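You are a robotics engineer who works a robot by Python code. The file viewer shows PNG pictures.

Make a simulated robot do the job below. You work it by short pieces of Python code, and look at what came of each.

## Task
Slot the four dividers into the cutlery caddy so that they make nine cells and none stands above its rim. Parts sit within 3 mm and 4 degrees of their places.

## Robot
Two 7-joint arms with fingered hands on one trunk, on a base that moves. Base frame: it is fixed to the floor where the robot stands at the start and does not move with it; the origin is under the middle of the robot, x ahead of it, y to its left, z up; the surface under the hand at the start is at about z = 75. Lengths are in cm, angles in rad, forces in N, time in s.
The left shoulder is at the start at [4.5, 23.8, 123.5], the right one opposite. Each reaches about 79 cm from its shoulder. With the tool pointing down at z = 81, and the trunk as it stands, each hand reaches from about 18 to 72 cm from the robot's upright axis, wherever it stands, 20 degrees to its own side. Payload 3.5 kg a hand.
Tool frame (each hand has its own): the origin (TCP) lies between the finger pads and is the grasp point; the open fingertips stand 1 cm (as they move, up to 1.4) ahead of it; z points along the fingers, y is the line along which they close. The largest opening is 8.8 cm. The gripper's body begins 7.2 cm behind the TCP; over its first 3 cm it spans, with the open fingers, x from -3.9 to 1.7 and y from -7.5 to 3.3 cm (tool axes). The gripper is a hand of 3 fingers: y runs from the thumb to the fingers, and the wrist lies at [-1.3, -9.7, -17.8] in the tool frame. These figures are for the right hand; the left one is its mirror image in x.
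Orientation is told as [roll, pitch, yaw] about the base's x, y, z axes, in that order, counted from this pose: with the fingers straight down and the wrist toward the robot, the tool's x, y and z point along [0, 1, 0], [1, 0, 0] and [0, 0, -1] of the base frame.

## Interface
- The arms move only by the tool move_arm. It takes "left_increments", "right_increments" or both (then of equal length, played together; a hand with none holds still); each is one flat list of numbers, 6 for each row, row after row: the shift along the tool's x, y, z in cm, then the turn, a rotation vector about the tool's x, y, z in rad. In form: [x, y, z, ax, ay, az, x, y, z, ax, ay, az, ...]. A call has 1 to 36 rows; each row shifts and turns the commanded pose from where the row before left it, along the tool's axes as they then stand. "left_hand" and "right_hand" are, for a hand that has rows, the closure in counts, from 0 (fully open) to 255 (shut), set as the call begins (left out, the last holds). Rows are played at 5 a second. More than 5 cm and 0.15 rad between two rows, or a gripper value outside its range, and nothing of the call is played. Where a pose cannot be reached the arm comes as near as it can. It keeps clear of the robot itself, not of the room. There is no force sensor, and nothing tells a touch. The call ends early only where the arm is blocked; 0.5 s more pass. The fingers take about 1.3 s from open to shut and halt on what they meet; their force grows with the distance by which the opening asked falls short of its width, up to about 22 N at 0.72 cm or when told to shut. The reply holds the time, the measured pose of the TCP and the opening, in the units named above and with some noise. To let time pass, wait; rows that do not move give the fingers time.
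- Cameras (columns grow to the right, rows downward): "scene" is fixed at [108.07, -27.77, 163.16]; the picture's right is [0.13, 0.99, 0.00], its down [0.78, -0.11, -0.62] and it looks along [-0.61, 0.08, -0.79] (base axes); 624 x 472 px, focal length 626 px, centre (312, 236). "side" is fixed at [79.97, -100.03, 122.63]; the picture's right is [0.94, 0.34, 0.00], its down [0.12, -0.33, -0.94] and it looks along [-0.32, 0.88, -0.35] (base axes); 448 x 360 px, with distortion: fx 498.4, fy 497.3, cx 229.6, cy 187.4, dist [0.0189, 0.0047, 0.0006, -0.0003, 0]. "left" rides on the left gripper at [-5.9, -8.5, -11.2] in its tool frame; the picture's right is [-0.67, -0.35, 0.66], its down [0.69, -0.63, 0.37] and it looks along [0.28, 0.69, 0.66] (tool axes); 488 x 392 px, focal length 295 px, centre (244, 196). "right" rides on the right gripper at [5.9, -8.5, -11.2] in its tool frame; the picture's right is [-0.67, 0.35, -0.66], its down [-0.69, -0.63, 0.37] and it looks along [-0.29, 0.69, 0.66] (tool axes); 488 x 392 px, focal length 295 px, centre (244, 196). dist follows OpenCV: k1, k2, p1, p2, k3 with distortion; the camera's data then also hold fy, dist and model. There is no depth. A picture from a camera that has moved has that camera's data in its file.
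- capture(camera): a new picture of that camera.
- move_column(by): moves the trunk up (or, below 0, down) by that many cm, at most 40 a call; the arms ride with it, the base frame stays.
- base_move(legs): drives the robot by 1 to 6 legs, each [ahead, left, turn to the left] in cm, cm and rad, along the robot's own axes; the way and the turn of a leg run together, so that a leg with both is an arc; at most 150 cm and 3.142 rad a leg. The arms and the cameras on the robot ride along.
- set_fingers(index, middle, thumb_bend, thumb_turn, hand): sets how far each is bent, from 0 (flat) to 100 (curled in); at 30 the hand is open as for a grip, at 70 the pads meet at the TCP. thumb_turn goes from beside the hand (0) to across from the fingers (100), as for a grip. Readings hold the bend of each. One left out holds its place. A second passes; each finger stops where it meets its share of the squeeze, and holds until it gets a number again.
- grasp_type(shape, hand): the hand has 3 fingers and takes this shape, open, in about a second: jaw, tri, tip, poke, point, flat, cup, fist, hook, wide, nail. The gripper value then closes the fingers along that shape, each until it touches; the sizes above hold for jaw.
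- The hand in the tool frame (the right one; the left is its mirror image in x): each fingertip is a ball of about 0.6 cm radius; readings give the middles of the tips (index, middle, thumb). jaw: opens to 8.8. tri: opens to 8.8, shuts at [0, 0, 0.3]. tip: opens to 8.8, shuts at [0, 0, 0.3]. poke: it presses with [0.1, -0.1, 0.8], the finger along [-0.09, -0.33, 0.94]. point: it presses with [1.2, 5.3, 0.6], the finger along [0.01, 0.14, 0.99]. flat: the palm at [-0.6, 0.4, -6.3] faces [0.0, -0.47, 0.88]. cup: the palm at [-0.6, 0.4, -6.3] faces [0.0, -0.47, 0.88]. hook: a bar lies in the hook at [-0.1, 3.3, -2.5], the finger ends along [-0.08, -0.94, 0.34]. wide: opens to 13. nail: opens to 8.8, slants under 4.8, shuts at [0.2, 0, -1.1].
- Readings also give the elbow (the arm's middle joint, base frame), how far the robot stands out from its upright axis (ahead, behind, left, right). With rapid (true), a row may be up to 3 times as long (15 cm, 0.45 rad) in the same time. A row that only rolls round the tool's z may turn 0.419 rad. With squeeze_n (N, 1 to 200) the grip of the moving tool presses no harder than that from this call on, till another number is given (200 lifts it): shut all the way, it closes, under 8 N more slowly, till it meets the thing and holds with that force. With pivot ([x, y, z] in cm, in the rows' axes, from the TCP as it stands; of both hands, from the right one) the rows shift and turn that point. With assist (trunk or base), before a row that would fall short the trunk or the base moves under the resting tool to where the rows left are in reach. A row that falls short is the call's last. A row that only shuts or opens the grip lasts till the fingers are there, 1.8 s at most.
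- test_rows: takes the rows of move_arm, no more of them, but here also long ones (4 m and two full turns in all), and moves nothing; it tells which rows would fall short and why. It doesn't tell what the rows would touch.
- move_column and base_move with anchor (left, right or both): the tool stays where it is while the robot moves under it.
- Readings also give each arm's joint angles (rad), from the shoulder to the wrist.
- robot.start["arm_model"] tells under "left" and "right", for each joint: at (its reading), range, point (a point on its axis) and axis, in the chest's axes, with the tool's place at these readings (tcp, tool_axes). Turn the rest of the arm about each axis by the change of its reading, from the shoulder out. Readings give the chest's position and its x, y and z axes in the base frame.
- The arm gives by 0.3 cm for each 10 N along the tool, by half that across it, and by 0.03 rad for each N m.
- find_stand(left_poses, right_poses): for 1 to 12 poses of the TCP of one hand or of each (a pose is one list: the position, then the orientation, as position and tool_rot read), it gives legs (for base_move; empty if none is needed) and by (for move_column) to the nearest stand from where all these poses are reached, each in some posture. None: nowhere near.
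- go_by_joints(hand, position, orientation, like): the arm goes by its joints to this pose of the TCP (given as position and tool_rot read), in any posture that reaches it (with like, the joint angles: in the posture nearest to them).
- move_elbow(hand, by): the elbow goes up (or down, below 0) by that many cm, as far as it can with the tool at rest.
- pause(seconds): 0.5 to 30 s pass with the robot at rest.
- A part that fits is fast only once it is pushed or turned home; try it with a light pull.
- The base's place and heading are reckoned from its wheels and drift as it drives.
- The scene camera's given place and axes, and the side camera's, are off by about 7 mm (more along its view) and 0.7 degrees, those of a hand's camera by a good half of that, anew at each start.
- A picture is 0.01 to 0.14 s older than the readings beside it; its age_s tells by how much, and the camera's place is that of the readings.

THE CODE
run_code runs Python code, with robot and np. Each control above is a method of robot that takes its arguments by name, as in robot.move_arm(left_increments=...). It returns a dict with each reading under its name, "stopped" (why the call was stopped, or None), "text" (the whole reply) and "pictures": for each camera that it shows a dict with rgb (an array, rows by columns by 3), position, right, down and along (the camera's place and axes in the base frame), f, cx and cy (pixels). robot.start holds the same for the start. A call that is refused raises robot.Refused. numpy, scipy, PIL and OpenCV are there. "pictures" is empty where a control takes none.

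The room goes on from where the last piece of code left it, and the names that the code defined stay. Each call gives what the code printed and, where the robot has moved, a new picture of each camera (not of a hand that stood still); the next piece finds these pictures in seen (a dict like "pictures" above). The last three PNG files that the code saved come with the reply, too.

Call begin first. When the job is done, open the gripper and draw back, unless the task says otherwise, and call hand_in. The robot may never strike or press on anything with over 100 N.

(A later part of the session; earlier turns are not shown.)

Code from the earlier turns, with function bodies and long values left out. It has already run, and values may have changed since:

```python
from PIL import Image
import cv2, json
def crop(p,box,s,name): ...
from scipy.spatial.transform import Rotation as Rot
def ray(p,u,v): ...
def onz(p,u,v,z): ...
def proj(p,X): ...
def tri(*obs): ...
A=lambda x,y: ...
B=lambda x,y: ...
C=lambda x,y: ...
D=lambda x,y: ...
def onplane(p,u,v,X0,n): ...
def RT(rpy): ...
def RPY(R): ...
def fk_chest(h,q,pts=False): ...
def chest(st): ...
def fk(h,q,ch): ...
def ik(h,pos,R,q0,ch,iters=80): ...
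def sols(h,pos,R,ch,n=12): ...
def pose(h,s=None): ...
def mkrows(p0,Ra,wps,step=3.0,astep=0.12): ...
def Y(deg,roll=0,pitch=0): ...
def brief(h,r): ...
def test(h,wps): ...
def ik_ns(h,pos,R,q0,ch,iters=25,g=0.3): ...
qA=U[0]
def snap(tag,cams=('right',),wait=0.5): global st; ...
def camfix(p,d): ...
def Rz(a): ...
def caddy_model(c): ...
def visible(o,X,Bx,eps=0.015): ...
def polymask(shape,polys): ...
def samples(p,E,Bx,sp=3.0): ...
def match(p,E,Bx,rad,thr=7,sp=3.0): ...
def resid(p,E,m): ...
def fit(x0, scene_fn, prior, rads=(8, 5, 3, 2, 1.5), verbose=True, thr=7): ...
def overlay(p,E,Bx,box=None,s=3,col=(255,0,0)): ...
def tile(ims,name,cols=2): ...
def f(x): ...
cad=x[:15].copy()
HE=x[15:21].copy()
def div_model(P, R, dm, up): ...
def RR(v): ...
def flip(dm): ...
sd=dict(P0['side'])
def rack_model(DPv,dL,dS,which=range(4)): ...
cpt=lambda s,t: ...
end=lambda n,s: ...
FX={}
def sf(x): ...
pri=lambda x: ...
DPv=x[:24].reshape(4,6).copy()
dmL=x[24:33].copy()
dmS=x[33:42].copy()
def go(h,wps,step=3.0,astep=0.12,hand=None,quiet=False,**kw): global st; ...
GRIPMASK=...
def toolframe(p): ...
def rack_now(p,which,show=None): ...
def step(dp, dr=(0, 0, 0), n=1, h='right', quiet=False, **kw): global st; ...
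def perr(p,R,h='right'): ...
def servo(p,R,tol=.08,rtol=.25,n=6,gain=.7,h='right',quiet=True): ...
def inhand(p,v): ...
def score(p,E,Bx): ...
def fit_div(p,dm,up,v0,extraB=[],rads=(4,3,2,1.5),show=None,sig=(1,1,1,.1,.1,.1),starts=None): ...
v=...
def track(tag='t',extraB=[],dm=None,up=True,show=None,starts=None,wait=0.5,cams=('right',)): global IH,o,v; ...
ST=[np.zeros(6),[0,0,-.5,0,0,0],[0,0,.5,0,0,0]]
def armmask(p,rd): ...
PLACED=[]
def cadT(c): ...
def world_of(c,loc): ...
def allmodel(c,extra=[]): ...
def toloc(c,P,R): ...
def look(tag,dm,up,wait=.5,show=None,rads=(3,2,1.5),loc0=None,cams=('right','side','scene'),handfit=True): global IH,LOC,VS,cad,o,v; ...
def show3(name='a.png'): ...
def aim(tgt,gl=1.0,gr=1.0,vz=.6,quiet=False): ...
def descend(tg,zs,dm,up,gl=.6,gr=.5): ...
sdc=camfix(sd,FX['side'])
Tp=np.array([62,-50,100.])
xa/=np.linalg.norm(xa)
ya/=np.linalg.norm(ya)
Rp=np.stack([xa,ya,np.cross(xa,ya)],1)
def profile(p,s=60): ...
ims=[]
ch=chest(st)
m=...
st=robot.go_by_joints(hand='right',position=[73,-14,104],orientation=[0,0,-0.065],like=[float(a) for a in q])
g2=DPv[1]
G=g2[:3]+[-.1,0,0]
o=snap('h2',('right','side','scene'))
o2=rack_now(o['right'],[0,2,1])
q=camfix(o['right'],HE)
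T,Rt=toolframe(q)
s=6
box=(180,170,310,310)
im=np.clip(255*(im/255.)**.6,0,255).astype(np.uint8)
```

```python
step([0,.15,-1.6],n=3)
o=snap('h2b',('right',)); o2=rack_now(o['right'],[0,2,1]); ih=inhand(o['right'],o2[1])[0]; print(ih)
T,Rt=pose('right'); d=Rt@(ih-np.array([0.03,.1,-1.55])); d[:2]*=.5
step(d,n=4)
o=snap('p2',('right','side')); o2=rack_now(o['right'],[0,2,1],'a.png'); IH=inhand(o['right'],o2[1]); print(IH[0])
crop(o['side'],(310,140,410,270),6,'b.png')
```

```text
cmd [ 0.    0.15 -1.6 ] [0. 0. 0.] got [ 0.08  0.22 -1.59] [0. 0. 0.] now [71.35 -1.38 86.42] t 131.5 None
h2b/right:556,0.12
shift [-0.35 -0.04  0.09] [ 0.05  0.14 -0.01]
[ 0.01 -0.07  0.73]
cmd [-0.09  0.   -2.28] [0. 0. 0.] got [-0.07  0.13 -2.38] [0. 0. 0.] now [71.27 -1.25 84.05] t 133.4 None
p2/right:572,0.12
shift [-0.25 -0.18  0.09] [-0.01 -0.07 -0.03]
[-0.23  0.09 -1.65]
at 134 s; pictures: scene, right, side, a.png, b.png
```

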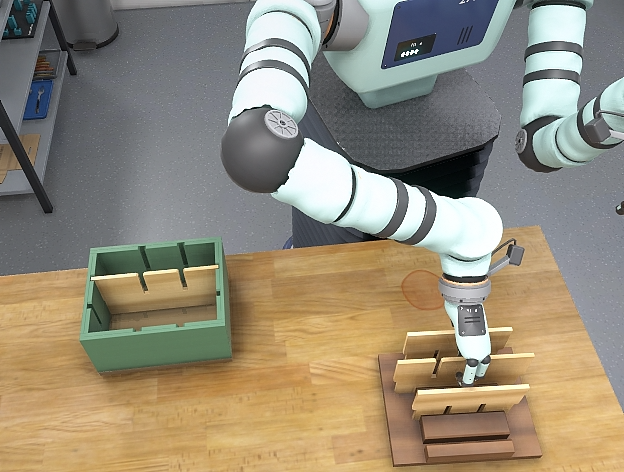

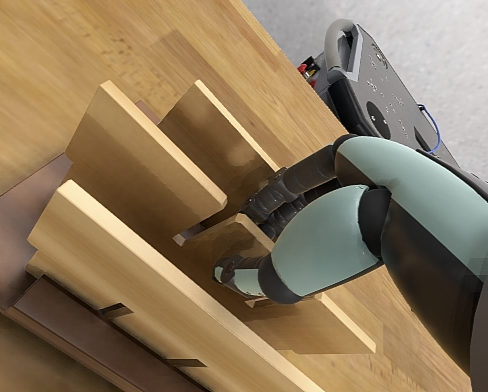

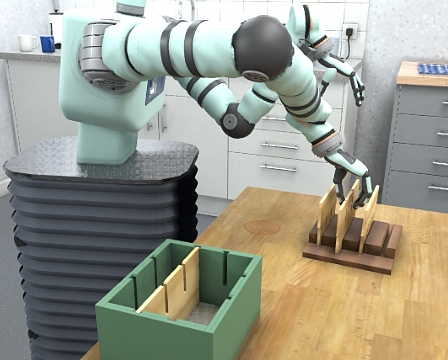

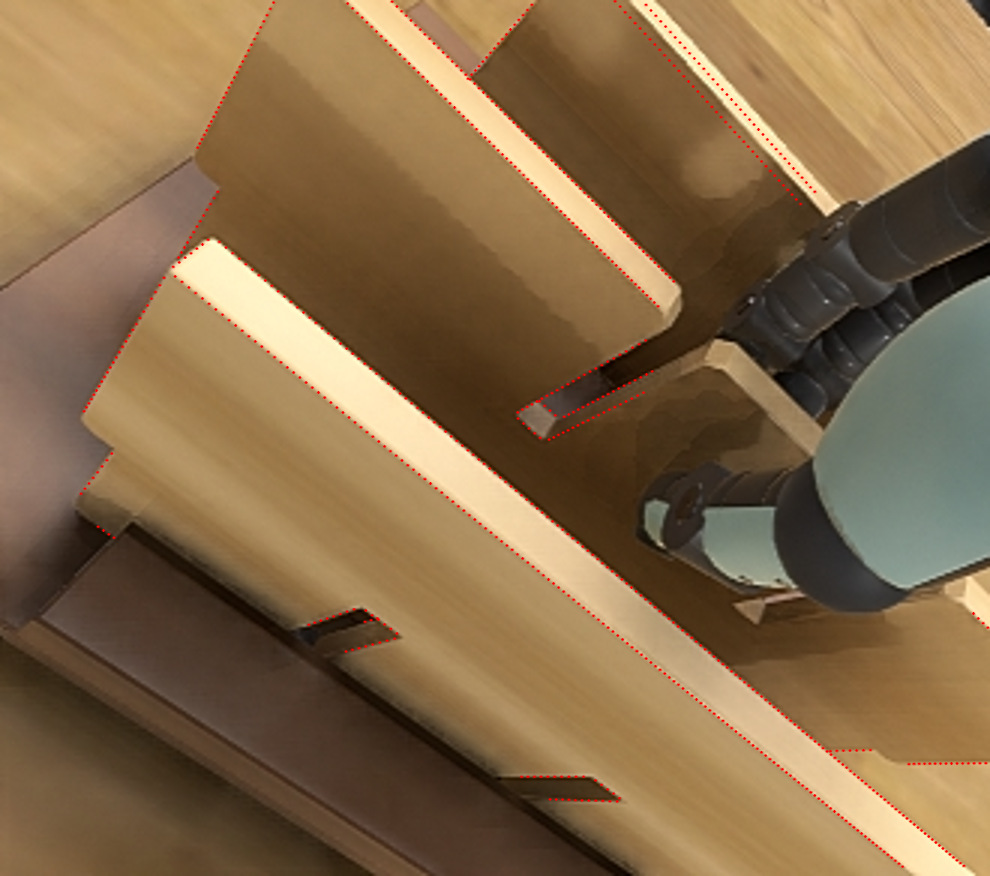

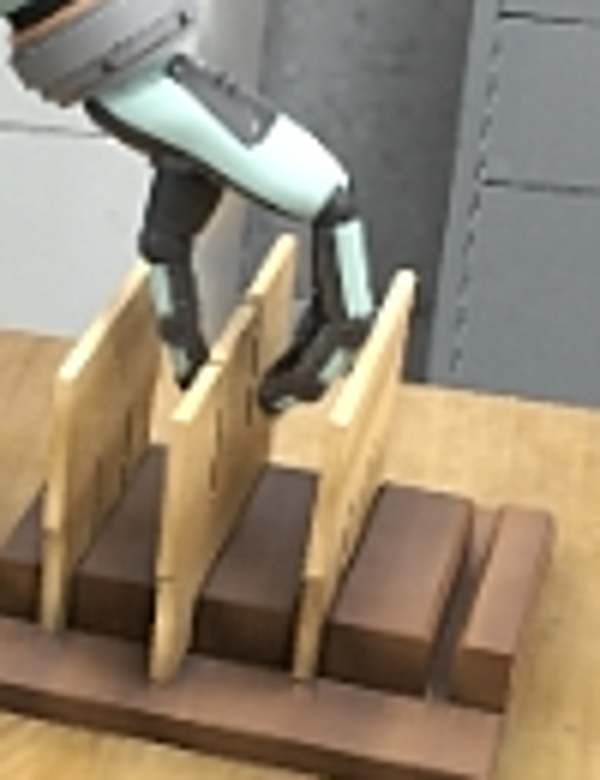

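```python
dmF=flip(dmL)
_,B1=div_model(o2[0,:3],RR(o2[0,3:]),dmS,False)
st=robot.move_arm(right_increments=[0]*6*8,right_hand=255,squeeze_n=6); brief('right',st); print(st['right_fingertips'],st['right_bend'])
ST2=ST+[[.3,0,0,0,.03,0],[-.3,0,0,0,-.03,0]]
track('cl',B1,dmF,starts=ST2)
step([0,0,1.5],n=5); track('up',B1,dmF,starts=ST+[[0,0,-1,0,0,0],[0,0,-1.5,0,0,0]],show='a.png')
```

```text
t=136.1 right pos [71.29, -1.27, 84.04] rot deg [ 0.17  0.17 -3.9 ] gap 0.18 q [1.693, 0.923, -1.808, 1.895, -2.712, 1.421, -1.588] elbow [58.49, -26.86, 116.28] stopped None
[[0.52, 0.6, 0.43], [-0.88, 0.72, 0.32], [0.0, -0.75, 0.17]] [69.0, 69.0, 68.0, 100.0]
score 236 of 260
cl div [71.47 -1.55 85.72] [ 0.1   0.91 -3.73] inhand [-0.27  0.19 -1.68] [ 0.74 -0.08 -0.16] [[0.52, 0.6, 0.43], [-0.88, 0.72, 0.32], [0.0, -0.75, 0.17]]
cmd [0.  0.  1.5] [0. 0. 0.] got [ 0.02 -0.08  1.57] [0. 0. 0.] now [71.31 -1.34 85.61] t 137.9 None
score 311 of 342
up div [71.62 -1.55 87.18] [ 0.44  0.97 -3.73] inhand [-0.18  0.33 -1.58] [ 0.8   0.26 -0.17] [[0.52, 0.6, 0.43], [-0.88, 0.72, 0.32], [0.0, -0.75, 0.17]]
at 138 s; pictures: scene, right, side, a.png
```

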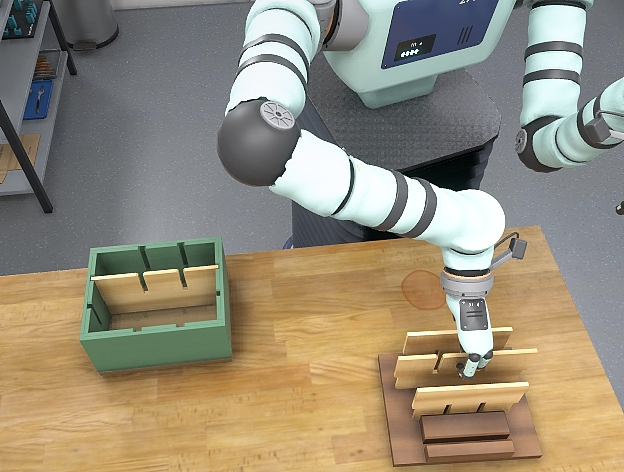

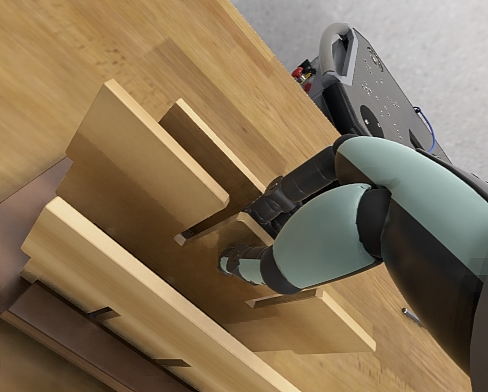

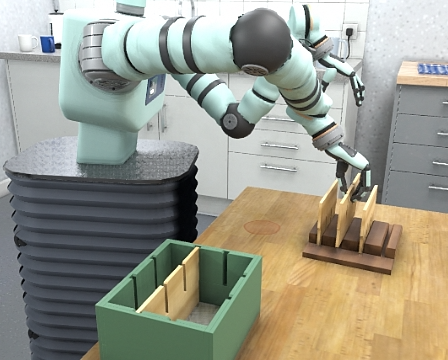

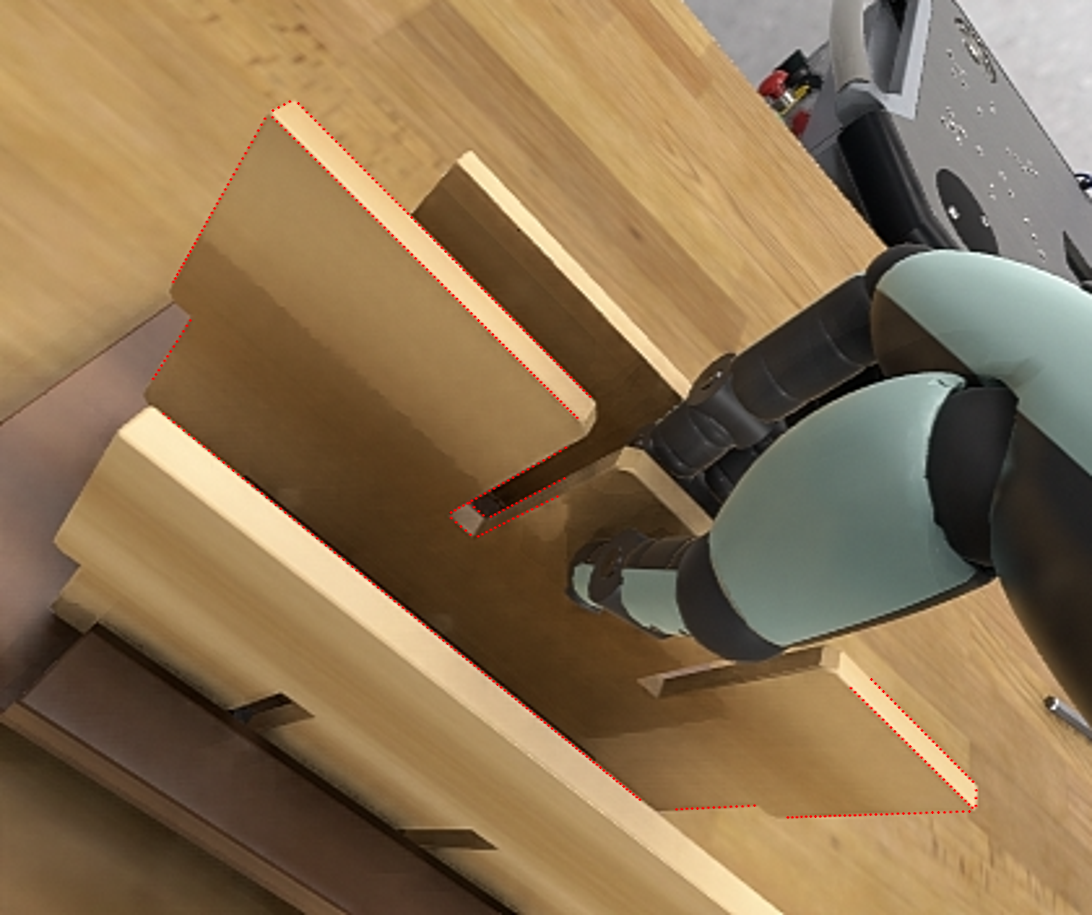

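```python
step([0,0,3],n=5); track('up',B1,dmF,starts=ST)
assert IH[0][2]<-1.2
step([0,0,9],n=11); track('up',[],dmF,starts=ST)
wp2=[([68,-18,98],Y(-45)),([62,-32,98],Y(-90)),([58,-42,98],Y(-135)),([56.9,-44.1,97.5],Y(-181))]
test('right',wp2+[([56.9,-44.1,84],Y(-183))])
```

```text
cmd [0. 0. 3.] [0. 0. 0.] got [0.04 0.06 2.96] [0. 0. 0.] now [71.34 -1.28 88.56] t 139.9 None
score 313 of 341
up div [71.4  -1.5  90.18] [-0.46  1.2  -4.21] inhand [-0.14  0.19 -1.57] [ 1.03 -0.63  0.32] [[0.52, 0.6, 0.43], [-1.02, 0.71, 0.28], [0.05, -0.87, 0.27]]
cmd [0. 0. 9.] [0. 0. 0.] got [0.12 0.02 8.88] [0. 0. 0.] now [71.34 -1.33 97.49] t 142.9 None
score 309 of 341
up div [71.62 -1.43 99.18] [ 0.1   1.76 -2.79] inhand [-0.1   0.27 -1.7 ] [ 1.59 -0.09 -1.1 ] [[0.52, 0.6, 0.43], [-0.93, 0.66, 0.31], [0.05, -0.87, 0.27]]
every row is in reach
right fingertips at the last pose, as now bent (base frame): [[56.5, -44.6, 83.8], [56.5, -43.2, 83.9], [58.0, -44.2, 83.9]]
at 143 s; pictures: scene, right, side
```

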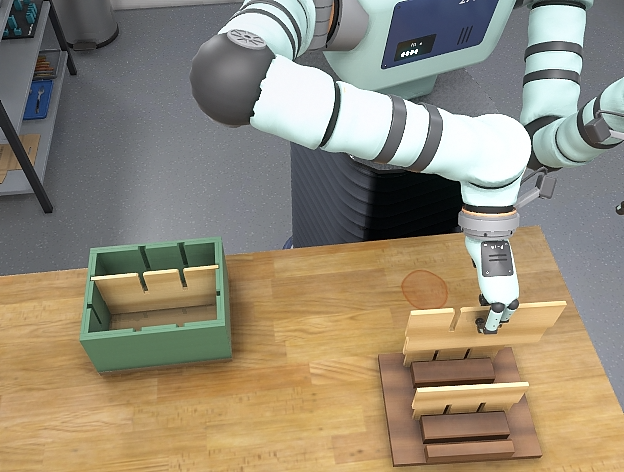

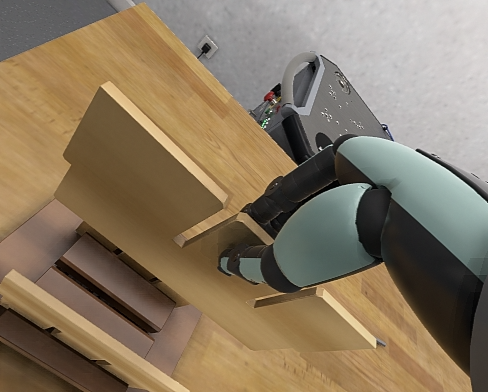

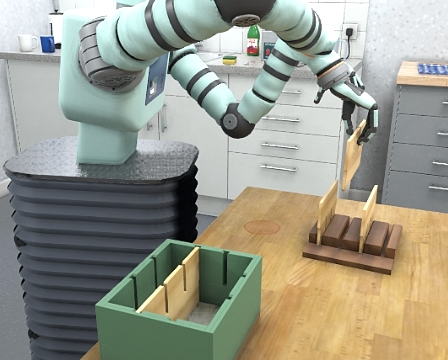

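```python
for w in wp2:
    go('right',[w],step=1.5,astep=.07); track('mv',[],dmF,starts=ST,wait=0)
    assert IH[0][2]<-1.2
IH=(IH[0],IH[1]@Rz(np.pi))
look('c0',dmL,True); show3()
```

```text
t=146.5 right pos [67.87, -17.83, 98.12] rot deg [  0.06  -0.46 -44.92] gap 0.08 q [2.04, 1.396, -1.878, 2.194, -2.508, 1.939, -1.534] elbow [51.38, -37.52, 125.84] stopped None
score 301 of 341
mv div [ 68.15 -18.16  99.85] [  0.13   1.15 -43.77] inhand [-0.03  0.45 -1.73] [ 1.61  0.06 -1.15] [[0.52, 0.6, 0.43], [-0.93, 0.66, 0.31], [0.05, -0.87, 0.27]]
t=149.3 right pos [62.22, -32.21, 97.97] rot deg [  0.06   0.06 -90.13] gap 0.08 q [2.068, 1.726, -1.993, 2.199, -2.536, 2.3, -1.365] elbow [44.02, -44.23, 124.41] stopped None
score 300 of 343
mv div [ 62.35 -32.58  99.65] [ -0.3    2.2  -90.15] inhand [ 0.14  0.37 -1.68] [ 2.14 -0.35  0.03] [[0.52, 0.6, 0.43], [-0.93, 0.66, 0.31], [0.05, -0.87, 0.27]]
t=152.2 right pos [58.02, -41.97, 98.22] rot deg [   0.     -0.52 -135.05] gap 0.08 q [2.014, 1.925, -2.009, 1.965, -2.536, 2.59, -1.239] elbow [39.16, -47.41, 122.41] stopped None
score 300 of 341
mv div [ 58.   -42.17  99.76] [  -0.25    2.02 -134.99] inhand [ 0.13  0.17 -1.54] [ 2.53 -0.25 -0.05] [[0.52, 0.6, 0.43], [-0.93, 0.66, 0.31], [0.05, -0.87, 0.27]]
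t=155.0 right pos [56.8, -44.17, 97.42] rot deg [ -0.17   0.   179.11] gap 0.08 q [1.902, 1.943, -1.991, 1.676, -2.096, 2.494, -0.674] elbow [38.41, -47.65, 122.1] stopped None
score 298 of 342
mv div [ 56.62 -44.26  99.01] [ -0.51   2.53 179.02] inhand [ 0.09  0.18 -1.59] [ 2.53 -0.33  0.09] [[0.52, 0.6, 0.43], [-0.93, 0.66, 0.31], [0.05, -0.87, 0.27]]
score 298 of 342
c0/right:529,0.15 c0/side:374,0.14 c0/scene:324,0.15
c0 top [ 2.01  0.   12.84] ang [ 0.71 -2.81 -0.67] bottom [ 2.38 -8.81  3.  ] [2.59 9.04 3.22] | inhand [ 0.07  0.17 -1.6 ] | caddy [ 54.42 -44.16] -0.26 | cam [ 0.05 -0.12  0.23]
at 155 s; pictures: scene, right, side, a.png
```

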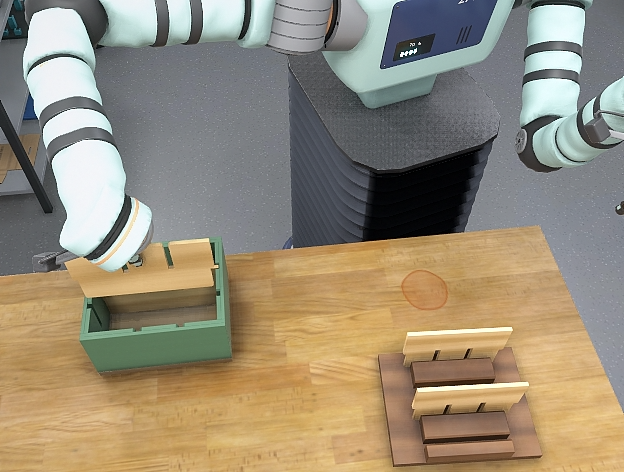

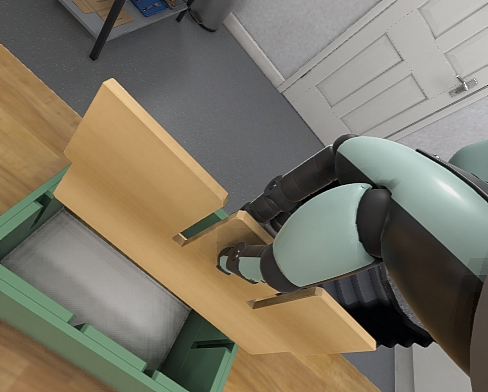

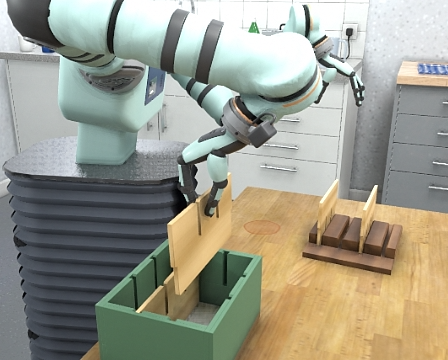

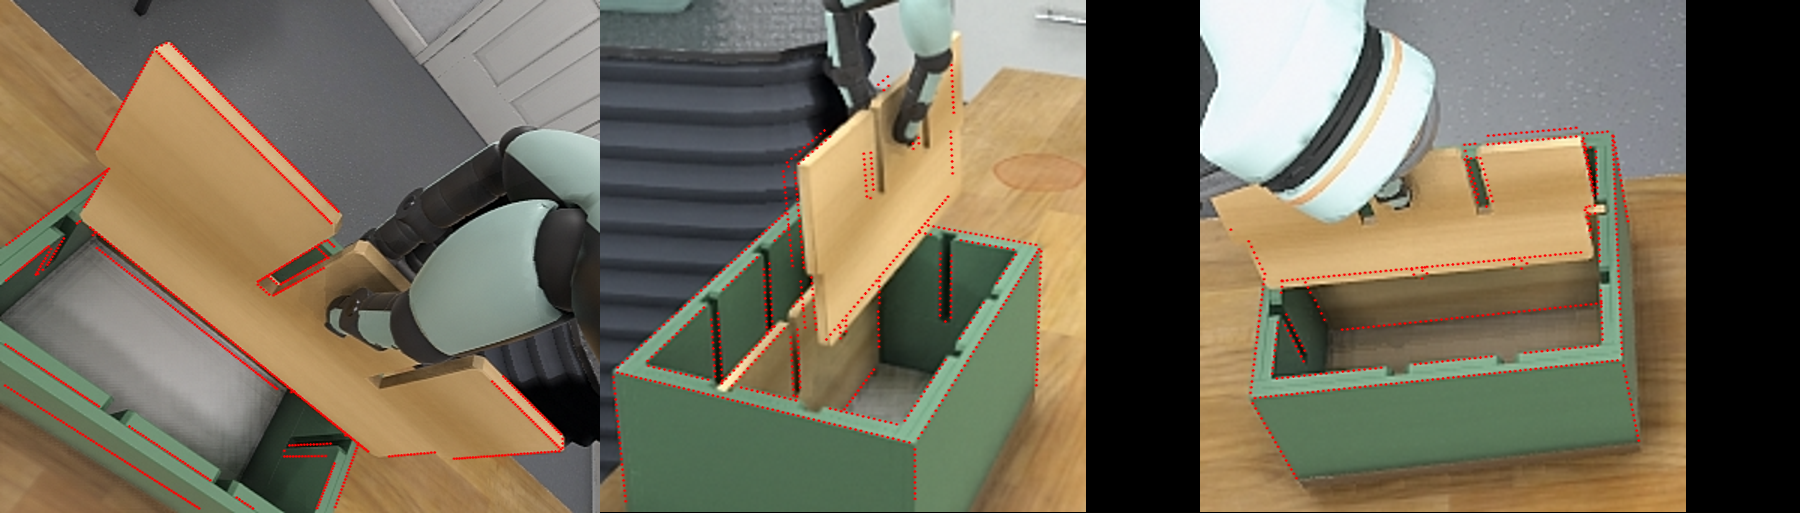

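```python
KOFF=np.zeros(3)
def look(tag,dm,up,wait=.5,rads=(3,2,1.5),loc0=None,cams=('right','side','scene'),search=False,reuse=False):
    global o,IH,cad,LOC,VS,v,KOFF,FITQ
    if not reuse: o=snap(tag,cams,wait=wait)
    T,Rt=toolframe(o['right']); held=loc0 is None
    if held:
        Rw=Rt@IH[1]; a=Rot.from_matrix(Rw).as_euler('yxz'); v=np.r_[T+Rt@IH[0],a[1],a[0],a[2]]
        ck=cad.copy(); ck[:3]-=KOFF
        v=fit_div(o['right'],dm,up,v,allmodel(ck)[1],starts=[np.zeros(6),[0,0,.4,0,0,0],[0,0,-.4,0,0,0]])
    ph=camfix(o['right'],HE); ph['mask']=GRIPMASK; fx=[]
    Rp=np.stack([ph['right'],ph['down'],ph['along']],1)
    for k in cams[1:]:
        q=camfix(o[k],FX[k]); q['mask']=armmask(q,o[k]['rd']); fx.append(q)
    c0=cad.copy()
    def cc(x): c=c0.copy(); c[[0,1,3]]+=x[6:9]; return c
    def sf(x):
        E,Bx=allmodel(cc(x),[(x[:6],dm,up)]); return [(camfix(ph,x[9:15]),E,Bx)]+[(q,E,Bx) for q in fx]
    sg=np.array([1,1,1,.1,.1,.1,.5,.5,.05,.3,.3,.3,.01,.01,.01])
    def init(K): return np.r_[toloc(cad,v[:3]+K,RR(v[3:])) if held else loc0,np.zeros(3),Rp.T@K,np.zeros(3)]
    cands=[KOFF]
    if search:
        g=[KOFF+np.array([a,b,c]) for a in np.arange(-1,1.01,.25) for b in np.arange(-.75,.76,.25) for c in(-.5,-.25,0,.25,.5)]
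        def sco(K):
            vs=sf(init(K)); return sum(score(*w)[0] for w in vs)
        ss=np.array([sco(K) for K in g]); cands=[g[i] for i in np.argsort(-ss)[:3]]; print('search',np.array(cands).tolist(),np.sort(-ss)[:3])
    best=None
    for K in cands:
        x0=init(K); x=fit(x0,sf,lambda x:(x-x0)/sg,rads=rads,verbose=False); sc3=[score(*w) for w in sf(x)]; s=sum(a for a,b in sc3)
        if best is None or s>best[0]: best=(s,x,sc3)
    s,x,sc3=best; FITQ=min(a/max(b,1) for a,b in sc3)
    cad=cc(x); LOC=x[:6].copy(); VS=sf(x)
    P,R=world_of(cad,LOC); q=VS[0][0]; Rq=np.stack([q['right'],q['down'],q['along']],1)
    P2=ph['position']+Rp@Rq.T@(P-q['position']); R2=Rp@Rq.T@R
    IH=(Rt.T@(P2-T),Rt.T@R2); KOFF=P-P2
    Rl=RR(LOC[3:]); bot=[LOC[:3]+Rl@np.array([0,s*dm[1]/2,-dm[3]]) for s in(-1,1)]
    print(tag,'top',LOC[:3],'ang',np.degrees(LOC[3:]),'bottom',bot[0],bot[1],'| inhand',IH[0],'| caddy',cad[:2],round(np.degrees(cad[3]),2),'| K',KOFF,'fit',[f'{a:.0f}/{b}' for a,b in sc3])
look('c0',dmL,True,search=True,reuse=True); show3()
```

```text
score 298 of 342
search [[0.5, 0.25, 0.25], [0.5, 0.0, 0.25], [0.5, 0.25, 0.5]] [-1006.    -997.92  -990.46]
c0 top [ 2.65  0.1  12.95] ang [ 0.36 -2.47 -0.6 ] bottom [ 2.98 -8.77  3.15] [3.17 9.08 3.26] | inhand [ 0.07  0.17 -1.6 ] | caddy [ 54.42 -44.16] -0.24 | K [0.43 0.19 0.03] fit ['528/618', '385/436', '287/355']
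at 155 s; pictures: a.png
```

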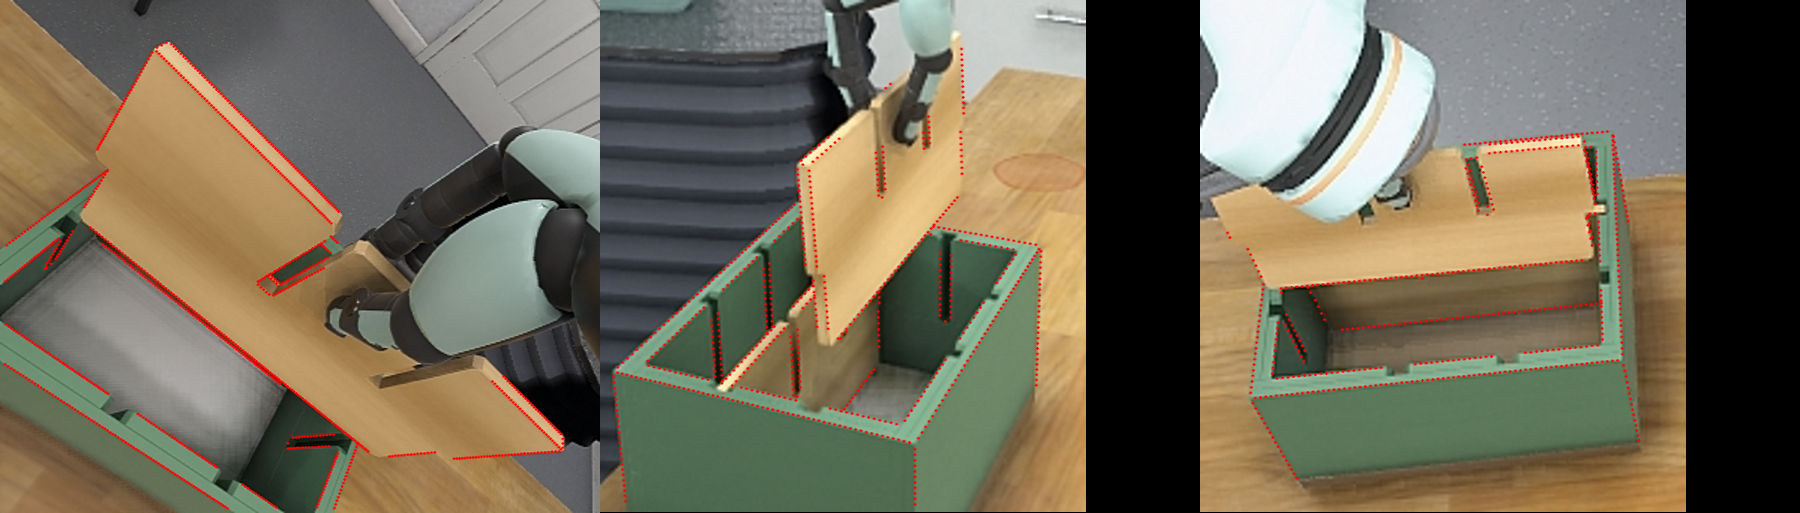

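```python
def descend(tg,zs,dm,up,gl=.6,gr=.5):
    for z in zs:
        t=np.array(tg,float); t[2]=z
        aim(t,gl,gr,vz=.35,quiet=True); look(f'z{z}',dm,up)
        if FITQ<.65 or abs(LOC[2]-z)>.35 or np.degrees(np.abs(LOC[3:]-t[3:]).max())>2.0 or np.abs(LOC[:2]-t[:2]).max()>.3 or st['stopped']:
            print('STOP: off track'); break
    show3()
tg=np.array([cad[10],0,9.75+1.6,0,0,0])
aim(tg); look('c1',dmL,True)
descend(tg,[10.35],dmL,True,.9,.8)
```

```text
cmd [-0.3  -0.11 -1.58] [-0.34  2.47  0.61] got [-0.03  0.03 -1.58] [-0.26  2.07  0.41] now [ 56.78 -44.16  95.81] t 156.3 None
score 295 of 342
c1 top [ 2.44  0.05 11.43] ang [ 0.24 -0.49 -0.23] bottom [ 2.49 -8.83  1.65] [2.56 9.02 1.72] | inhand [ 0.25  0.22 -1.7 ] | caddy [ 54.42 -44.16] -0.27 | K [ 0.23  0.28 -0.02] fit ['517/609', '367/421', '286/343']
score 291 of 342
z10.35 top [ 2.39 -0.01 10.35] ang [-0.16 -0.06  0.17] bottom [ 2.43 -8.96  0.63] [2.38 8.89 0.58] | inhand [ 0.13  0.05 -1.7 ] | caddy [ 54.41 -44.16] -0.25 | K [ 0.2   0.21 -0.07] fit ['526/616', '364/417', '285/335']
at 158 s; pictures: scene, right, side, a.png
```

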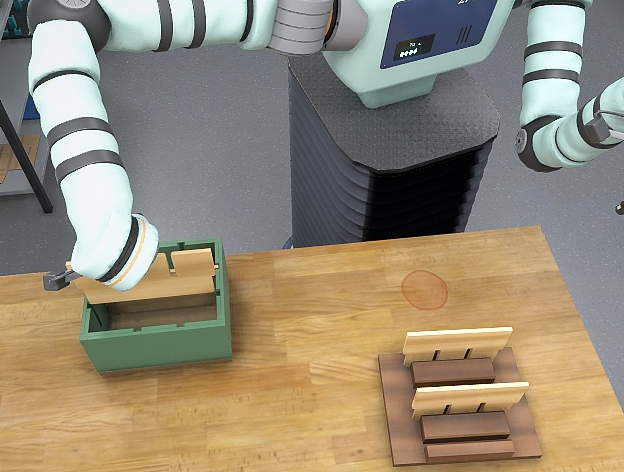

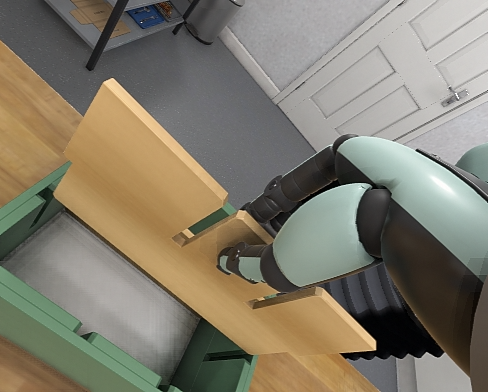

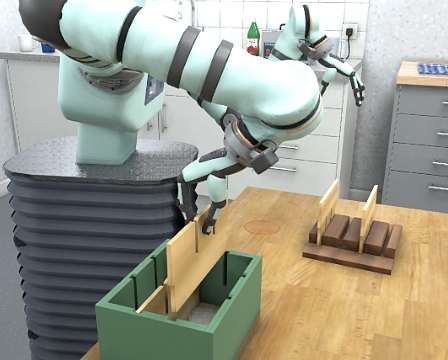

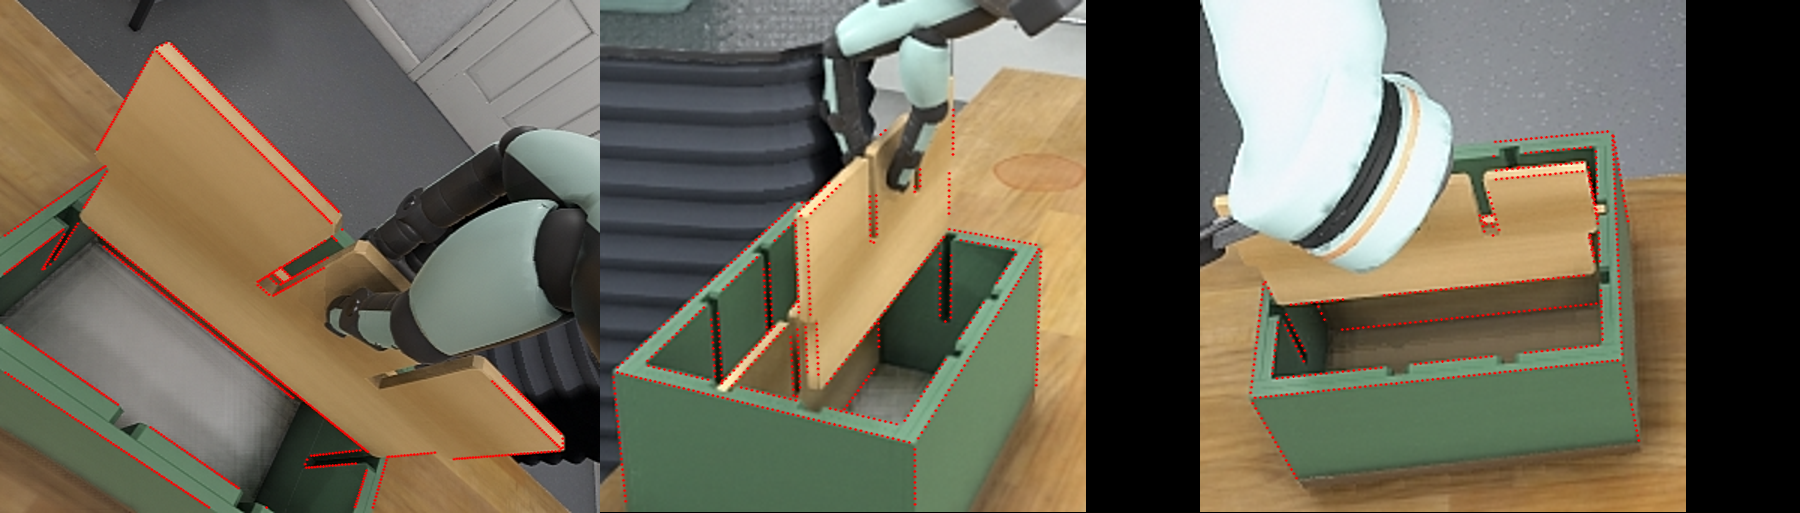

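```python
descend(tg,[9.2,7.8,6.3,5.0,3.6,2.0,0.6],dmL,True); brief('right',st)
```

```text
score 298 of 342
z9.2 top [ 2.46 -0.08  9.08] ang [-0.07  0.85  0.56] bottom [ 2.41 -9.02 -0.66] [ 2.23  8.83 -0.68] | inhand [ 0.    0.11 -1.78] | caddy [ 54.42 -44.16] -0.24 | K [ 0.31  0.18 -0.04] fit ['527/613', '362/421', '249/318']
score 295 of 342
z7.8 top [2.4  0.05 7.84] ang [-0.09  0.56  0.09] bottom [ 2.32 -8.89 -1.9 ] [ 2.29  8.96 -1.93] | inhand [ 0.07  0.14 -1.68] | caddy [ 54.42 -44.16] -0.25 | K [ 0.31  0.2  -0.03] fit ['572/664', '355/406', '256/300']
score 285 of 336
z6.3 top [2.42 0.05 6.32] ang [-0.07  0.58  0.08] bottom [ 2.33 -8.89 -3.41] [ 2.31  8.97 -3.43] | inhand [-0.    0.04 -1.64] | caddy [ 54.42 -44.16] -0.25 | K [0.27 0.11 0.03] fit ['595/696', '334/385', '230/274']
score 286 of 341
z5.0 top [ 2.45 -0.07  5.02] ang [0.43 0.15 0.07] bottom [ 2.43 -8.93 -4.8 ] [ 2.41  8.92 -4.67] | inhand [ 0.22  0.03 -1.5 ] | caddy [ 54.42 -44.16] -0.26 | K [ 0.23  0.16 -0.06] fit ['616/722', '332/391', '240/279']
score 281 of 329
z3.6 top [2.46 0.01 3.53] ang [0.13 0.19 0.04] bottom [ 2.44 -8.89 -6.24] [ 2.42  8.96 -6.2 ] | inhand [ 0.14 -0.09 -1.75] | caddy [ 54.42 -44.16] -0.27 | K [ 0.19  0.22 -0.16] fit ['692/819', '324/378', '229/259']
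score 253 of 301
z2.0 top [2.36 0.09 1.89] ang [ 0.07 -0.24 -0.01] bottom [ 2.4  -8.82 -7.87] [ 2.4   9.03 -7.85] | inhand [ 0.13 -0.07 -1.67] | caddy [ 54.42 -44.16] -0.26 | K [ 0.12  0.07 -0.06] fit ['740/894', '317/367', '179/202']
score 256 of 291
z0.6 top [2.48 0.02 0.66] ang [-0.09  0.22  0.  ] bottom [ 2.45 -8.92 -9.08] [ 2.45  8.93 -9.11] | inhand [ 0.34 -0.09 -1.6 ] | caddy [ 54.41 -44.16] -0.27 | K [0.18 0.24 0.01] fit ['786/953', '291/321', '166/188']
t=170.5 right pos [56.58, -44.05, 85.12] rot deg [  0.23  -1.6  179.51] gap 0.01 q [1.574, 1.747, -2.059, 1.606, -1.684, 1.883, -0.384] elbow [43.75, -46.12, 120.02] stopped None
at 171 s; pictures: scene, right, side, a.png
```

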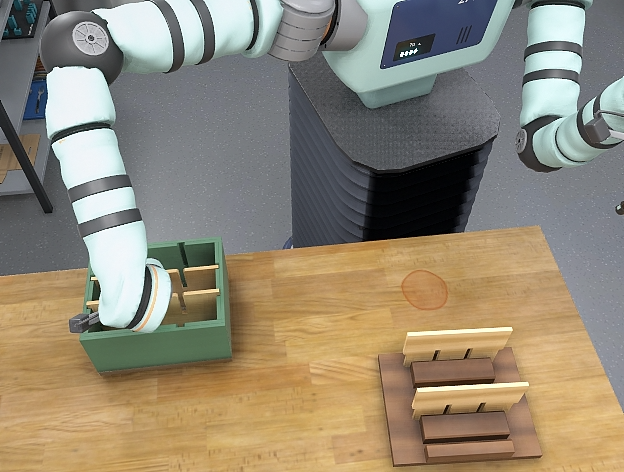

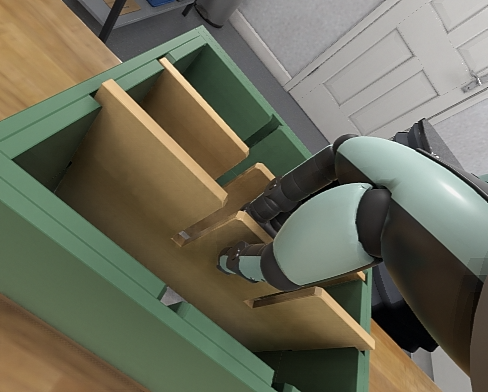

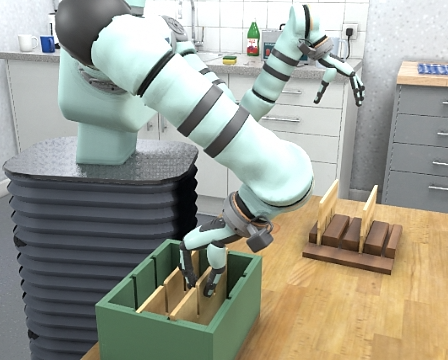

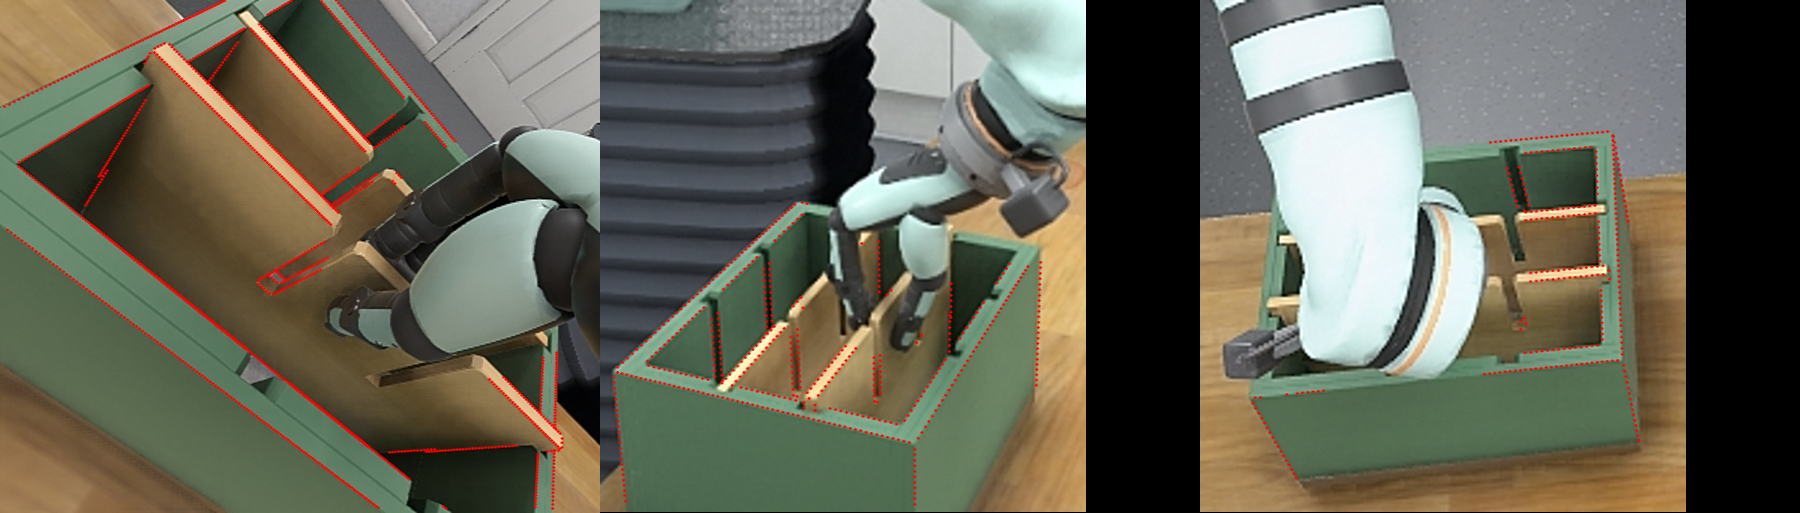

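```python
step([0,0,-.9],n=4); look('s1',dmL,True)
if LOC[2]<0.0:
    st=robot.move_arm(right_increments=[0]*6*4,right_hand=210); brief('right',st); print(st['right_fingertips'])
    step([0,0,6],n=7)
    look('rel',dmL,True,loc0=LOC.copy())
show3()
```

```text
cmd [ 0.   0.  -0.9] [0. 0. 0.] got [ 0.05 -0.15 -0.77] [ 0.   -0.   -0.11] now [ 56.63 -44.2   84.35] t 171.6 None
score 183 of 205
s1 top [ 2.5  -0.01 -0.14] ang [ 0.06  0.26 -0.06] bottom [ 2.44 -8.93 -9.9 ] [ 2.46  8.93 -9.88] | inhand [ 0.29 -0.07 -1.6 ] | caddy [ 54.41 -44.16] -0.27 | K [ 0.16  0.3  -0.02] fit ['697/893', '270/298', '156/175']
t=173.8 right pos [56.62, -44.12, 84.29] rot deg [  0.23  -1.6  179.51] gap 1.47 q [1.548, 1.73, -2.058, 1.595, -1.662, 1.847, -0.372] elbow [44.04, -46.24, 119.61] stopped None
[[0.46, 1.28, 0.26], [-0.94, 1.4, 0.45], [0.02, -1.52, 0.33]]
cmd [0. 0. 6.] [0. 0. 0.] got [0.06 0.13 6.05] [ 0.   -0.   -0.11] now [ 56.68 -43.99  90.34] t 175.7 None
rel top [ 2.46 -0.01 -0.19] ang [-0.01  0.02  0.02] bottom [ 2.46 -8.93 -9.94] [ 2.45  8.92 -9.94] | inhand [ 0.11 -0.2   4.39] | caddy [ 54.41 -44.16] -0.28 | K [ 0.19  0.2  -0.03] fit ['705/830', '364/401', '236/274']
at 176 s; pictures: scene, right, side, a.png
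```

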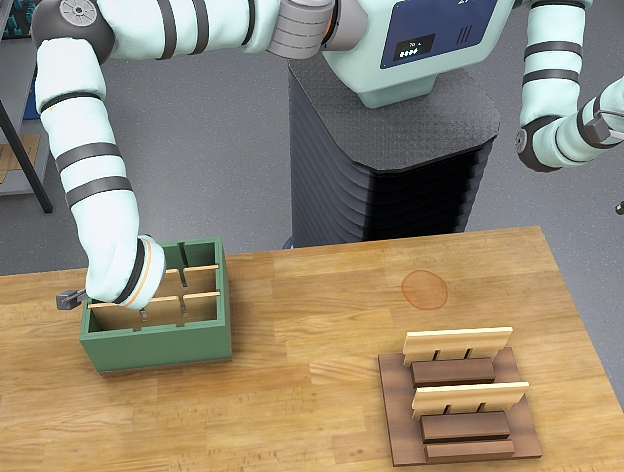

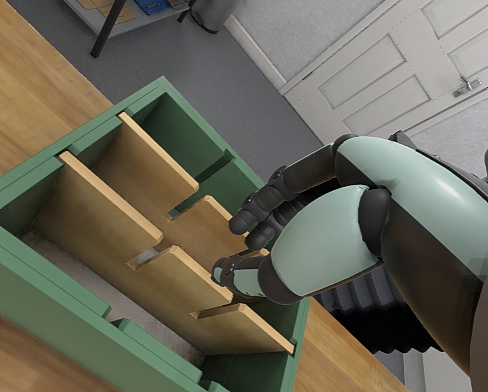

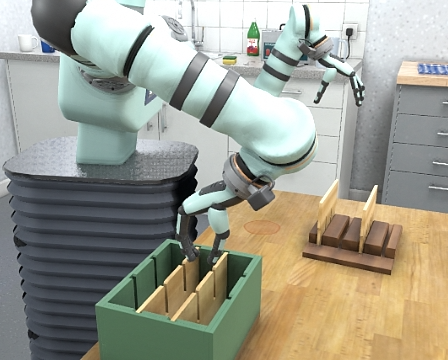

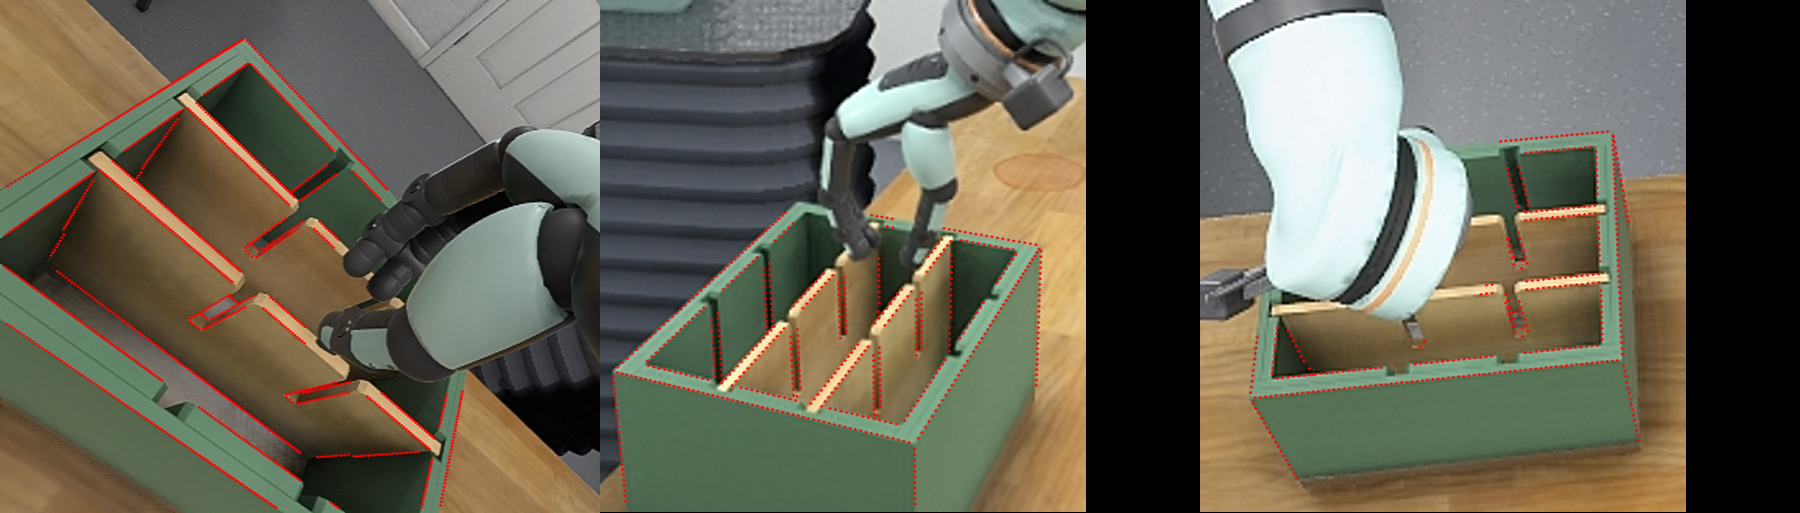

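```python
PLACED.append((LOC.copy(),dmL,True))
G=DPv[2,:3]+[-.2,-.05,0]
wp=[([56.9,-44.1,97.5],Y(-181)),([58,-42,98],Y(-135)),([62,-32,98],Y(-90)),([68,-18,98],Y(-45)),(G+[0,0,10],Y(-3.7)),(G+[0,0,2.5],Y(-3.7))]
test('right',wp+[(G+[0,0,-1.7],Y(-3.7)),(G+[0,0,12],Y(-3.7)),([68,-18,98],Y(-45)),([62,-32,98],Y(-80)),([54.4,-40.3,97.5],Y(-92)),([54.4,-40.3,84],Y(-92))])
go('right',wp[:4],step=3,hand=200)
go('right',wp[4:],step=2)
o=snap('h3',('right','side'))
o3=rack_now(o['right'],[0,2]); 
v=fit_div(o['right'],dmS,False,o3[2],div_model(o3[0,:3],RR(o3[0,3:]),dmS,False)[1],starts=ST2,show='a.png'); IH=inhand(o['right'],v); print(v[:3],np.degrees(v[3:]),IH[0],st['right_fingertips'])
```

```text
every row is in reach
right fingertips at the last pose, as now bent (base frame): [[54.9, -41.6, 83.7], [53.5, -41.7, 83.6], [54.5, -38.8, 83.7]]
t=181.4 right pos [68.04, -17.88, 97.93] rot deg [ -0.29  -0.29 -44.81] gap 1.85 q [1.972, 1.405, -1.796, 2.189, -2.543, 1.981, -1.576] elbow [51.45, -37.87, 124.71] stopped None
t=184.6 right pos [75.8, -1.57, 88.03] rot deg [ 0.11  0.   -3.84] gap 1.85 q [1.71, 0.967, -1.709, 1.777, -2.595, 1.395, -1.789] elbow [58.46, -27.6, 117.58] stopped None
h3/right:190,0.14
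shift [-0.25 -0.13  0.12] [-0.01  0.15 -0.11]
score 169 of 243
[75.59 -1.74 85.74] [ 0.09  0.18 -3.85] [-0.19 -0.2   2.34] [[0.46, 1.57, 0.32], [-0.91, 1.67, 0.4], [-0.02, -1.69, 0.29]]
at 185 s; pictures: scene, right, side, a.png
```

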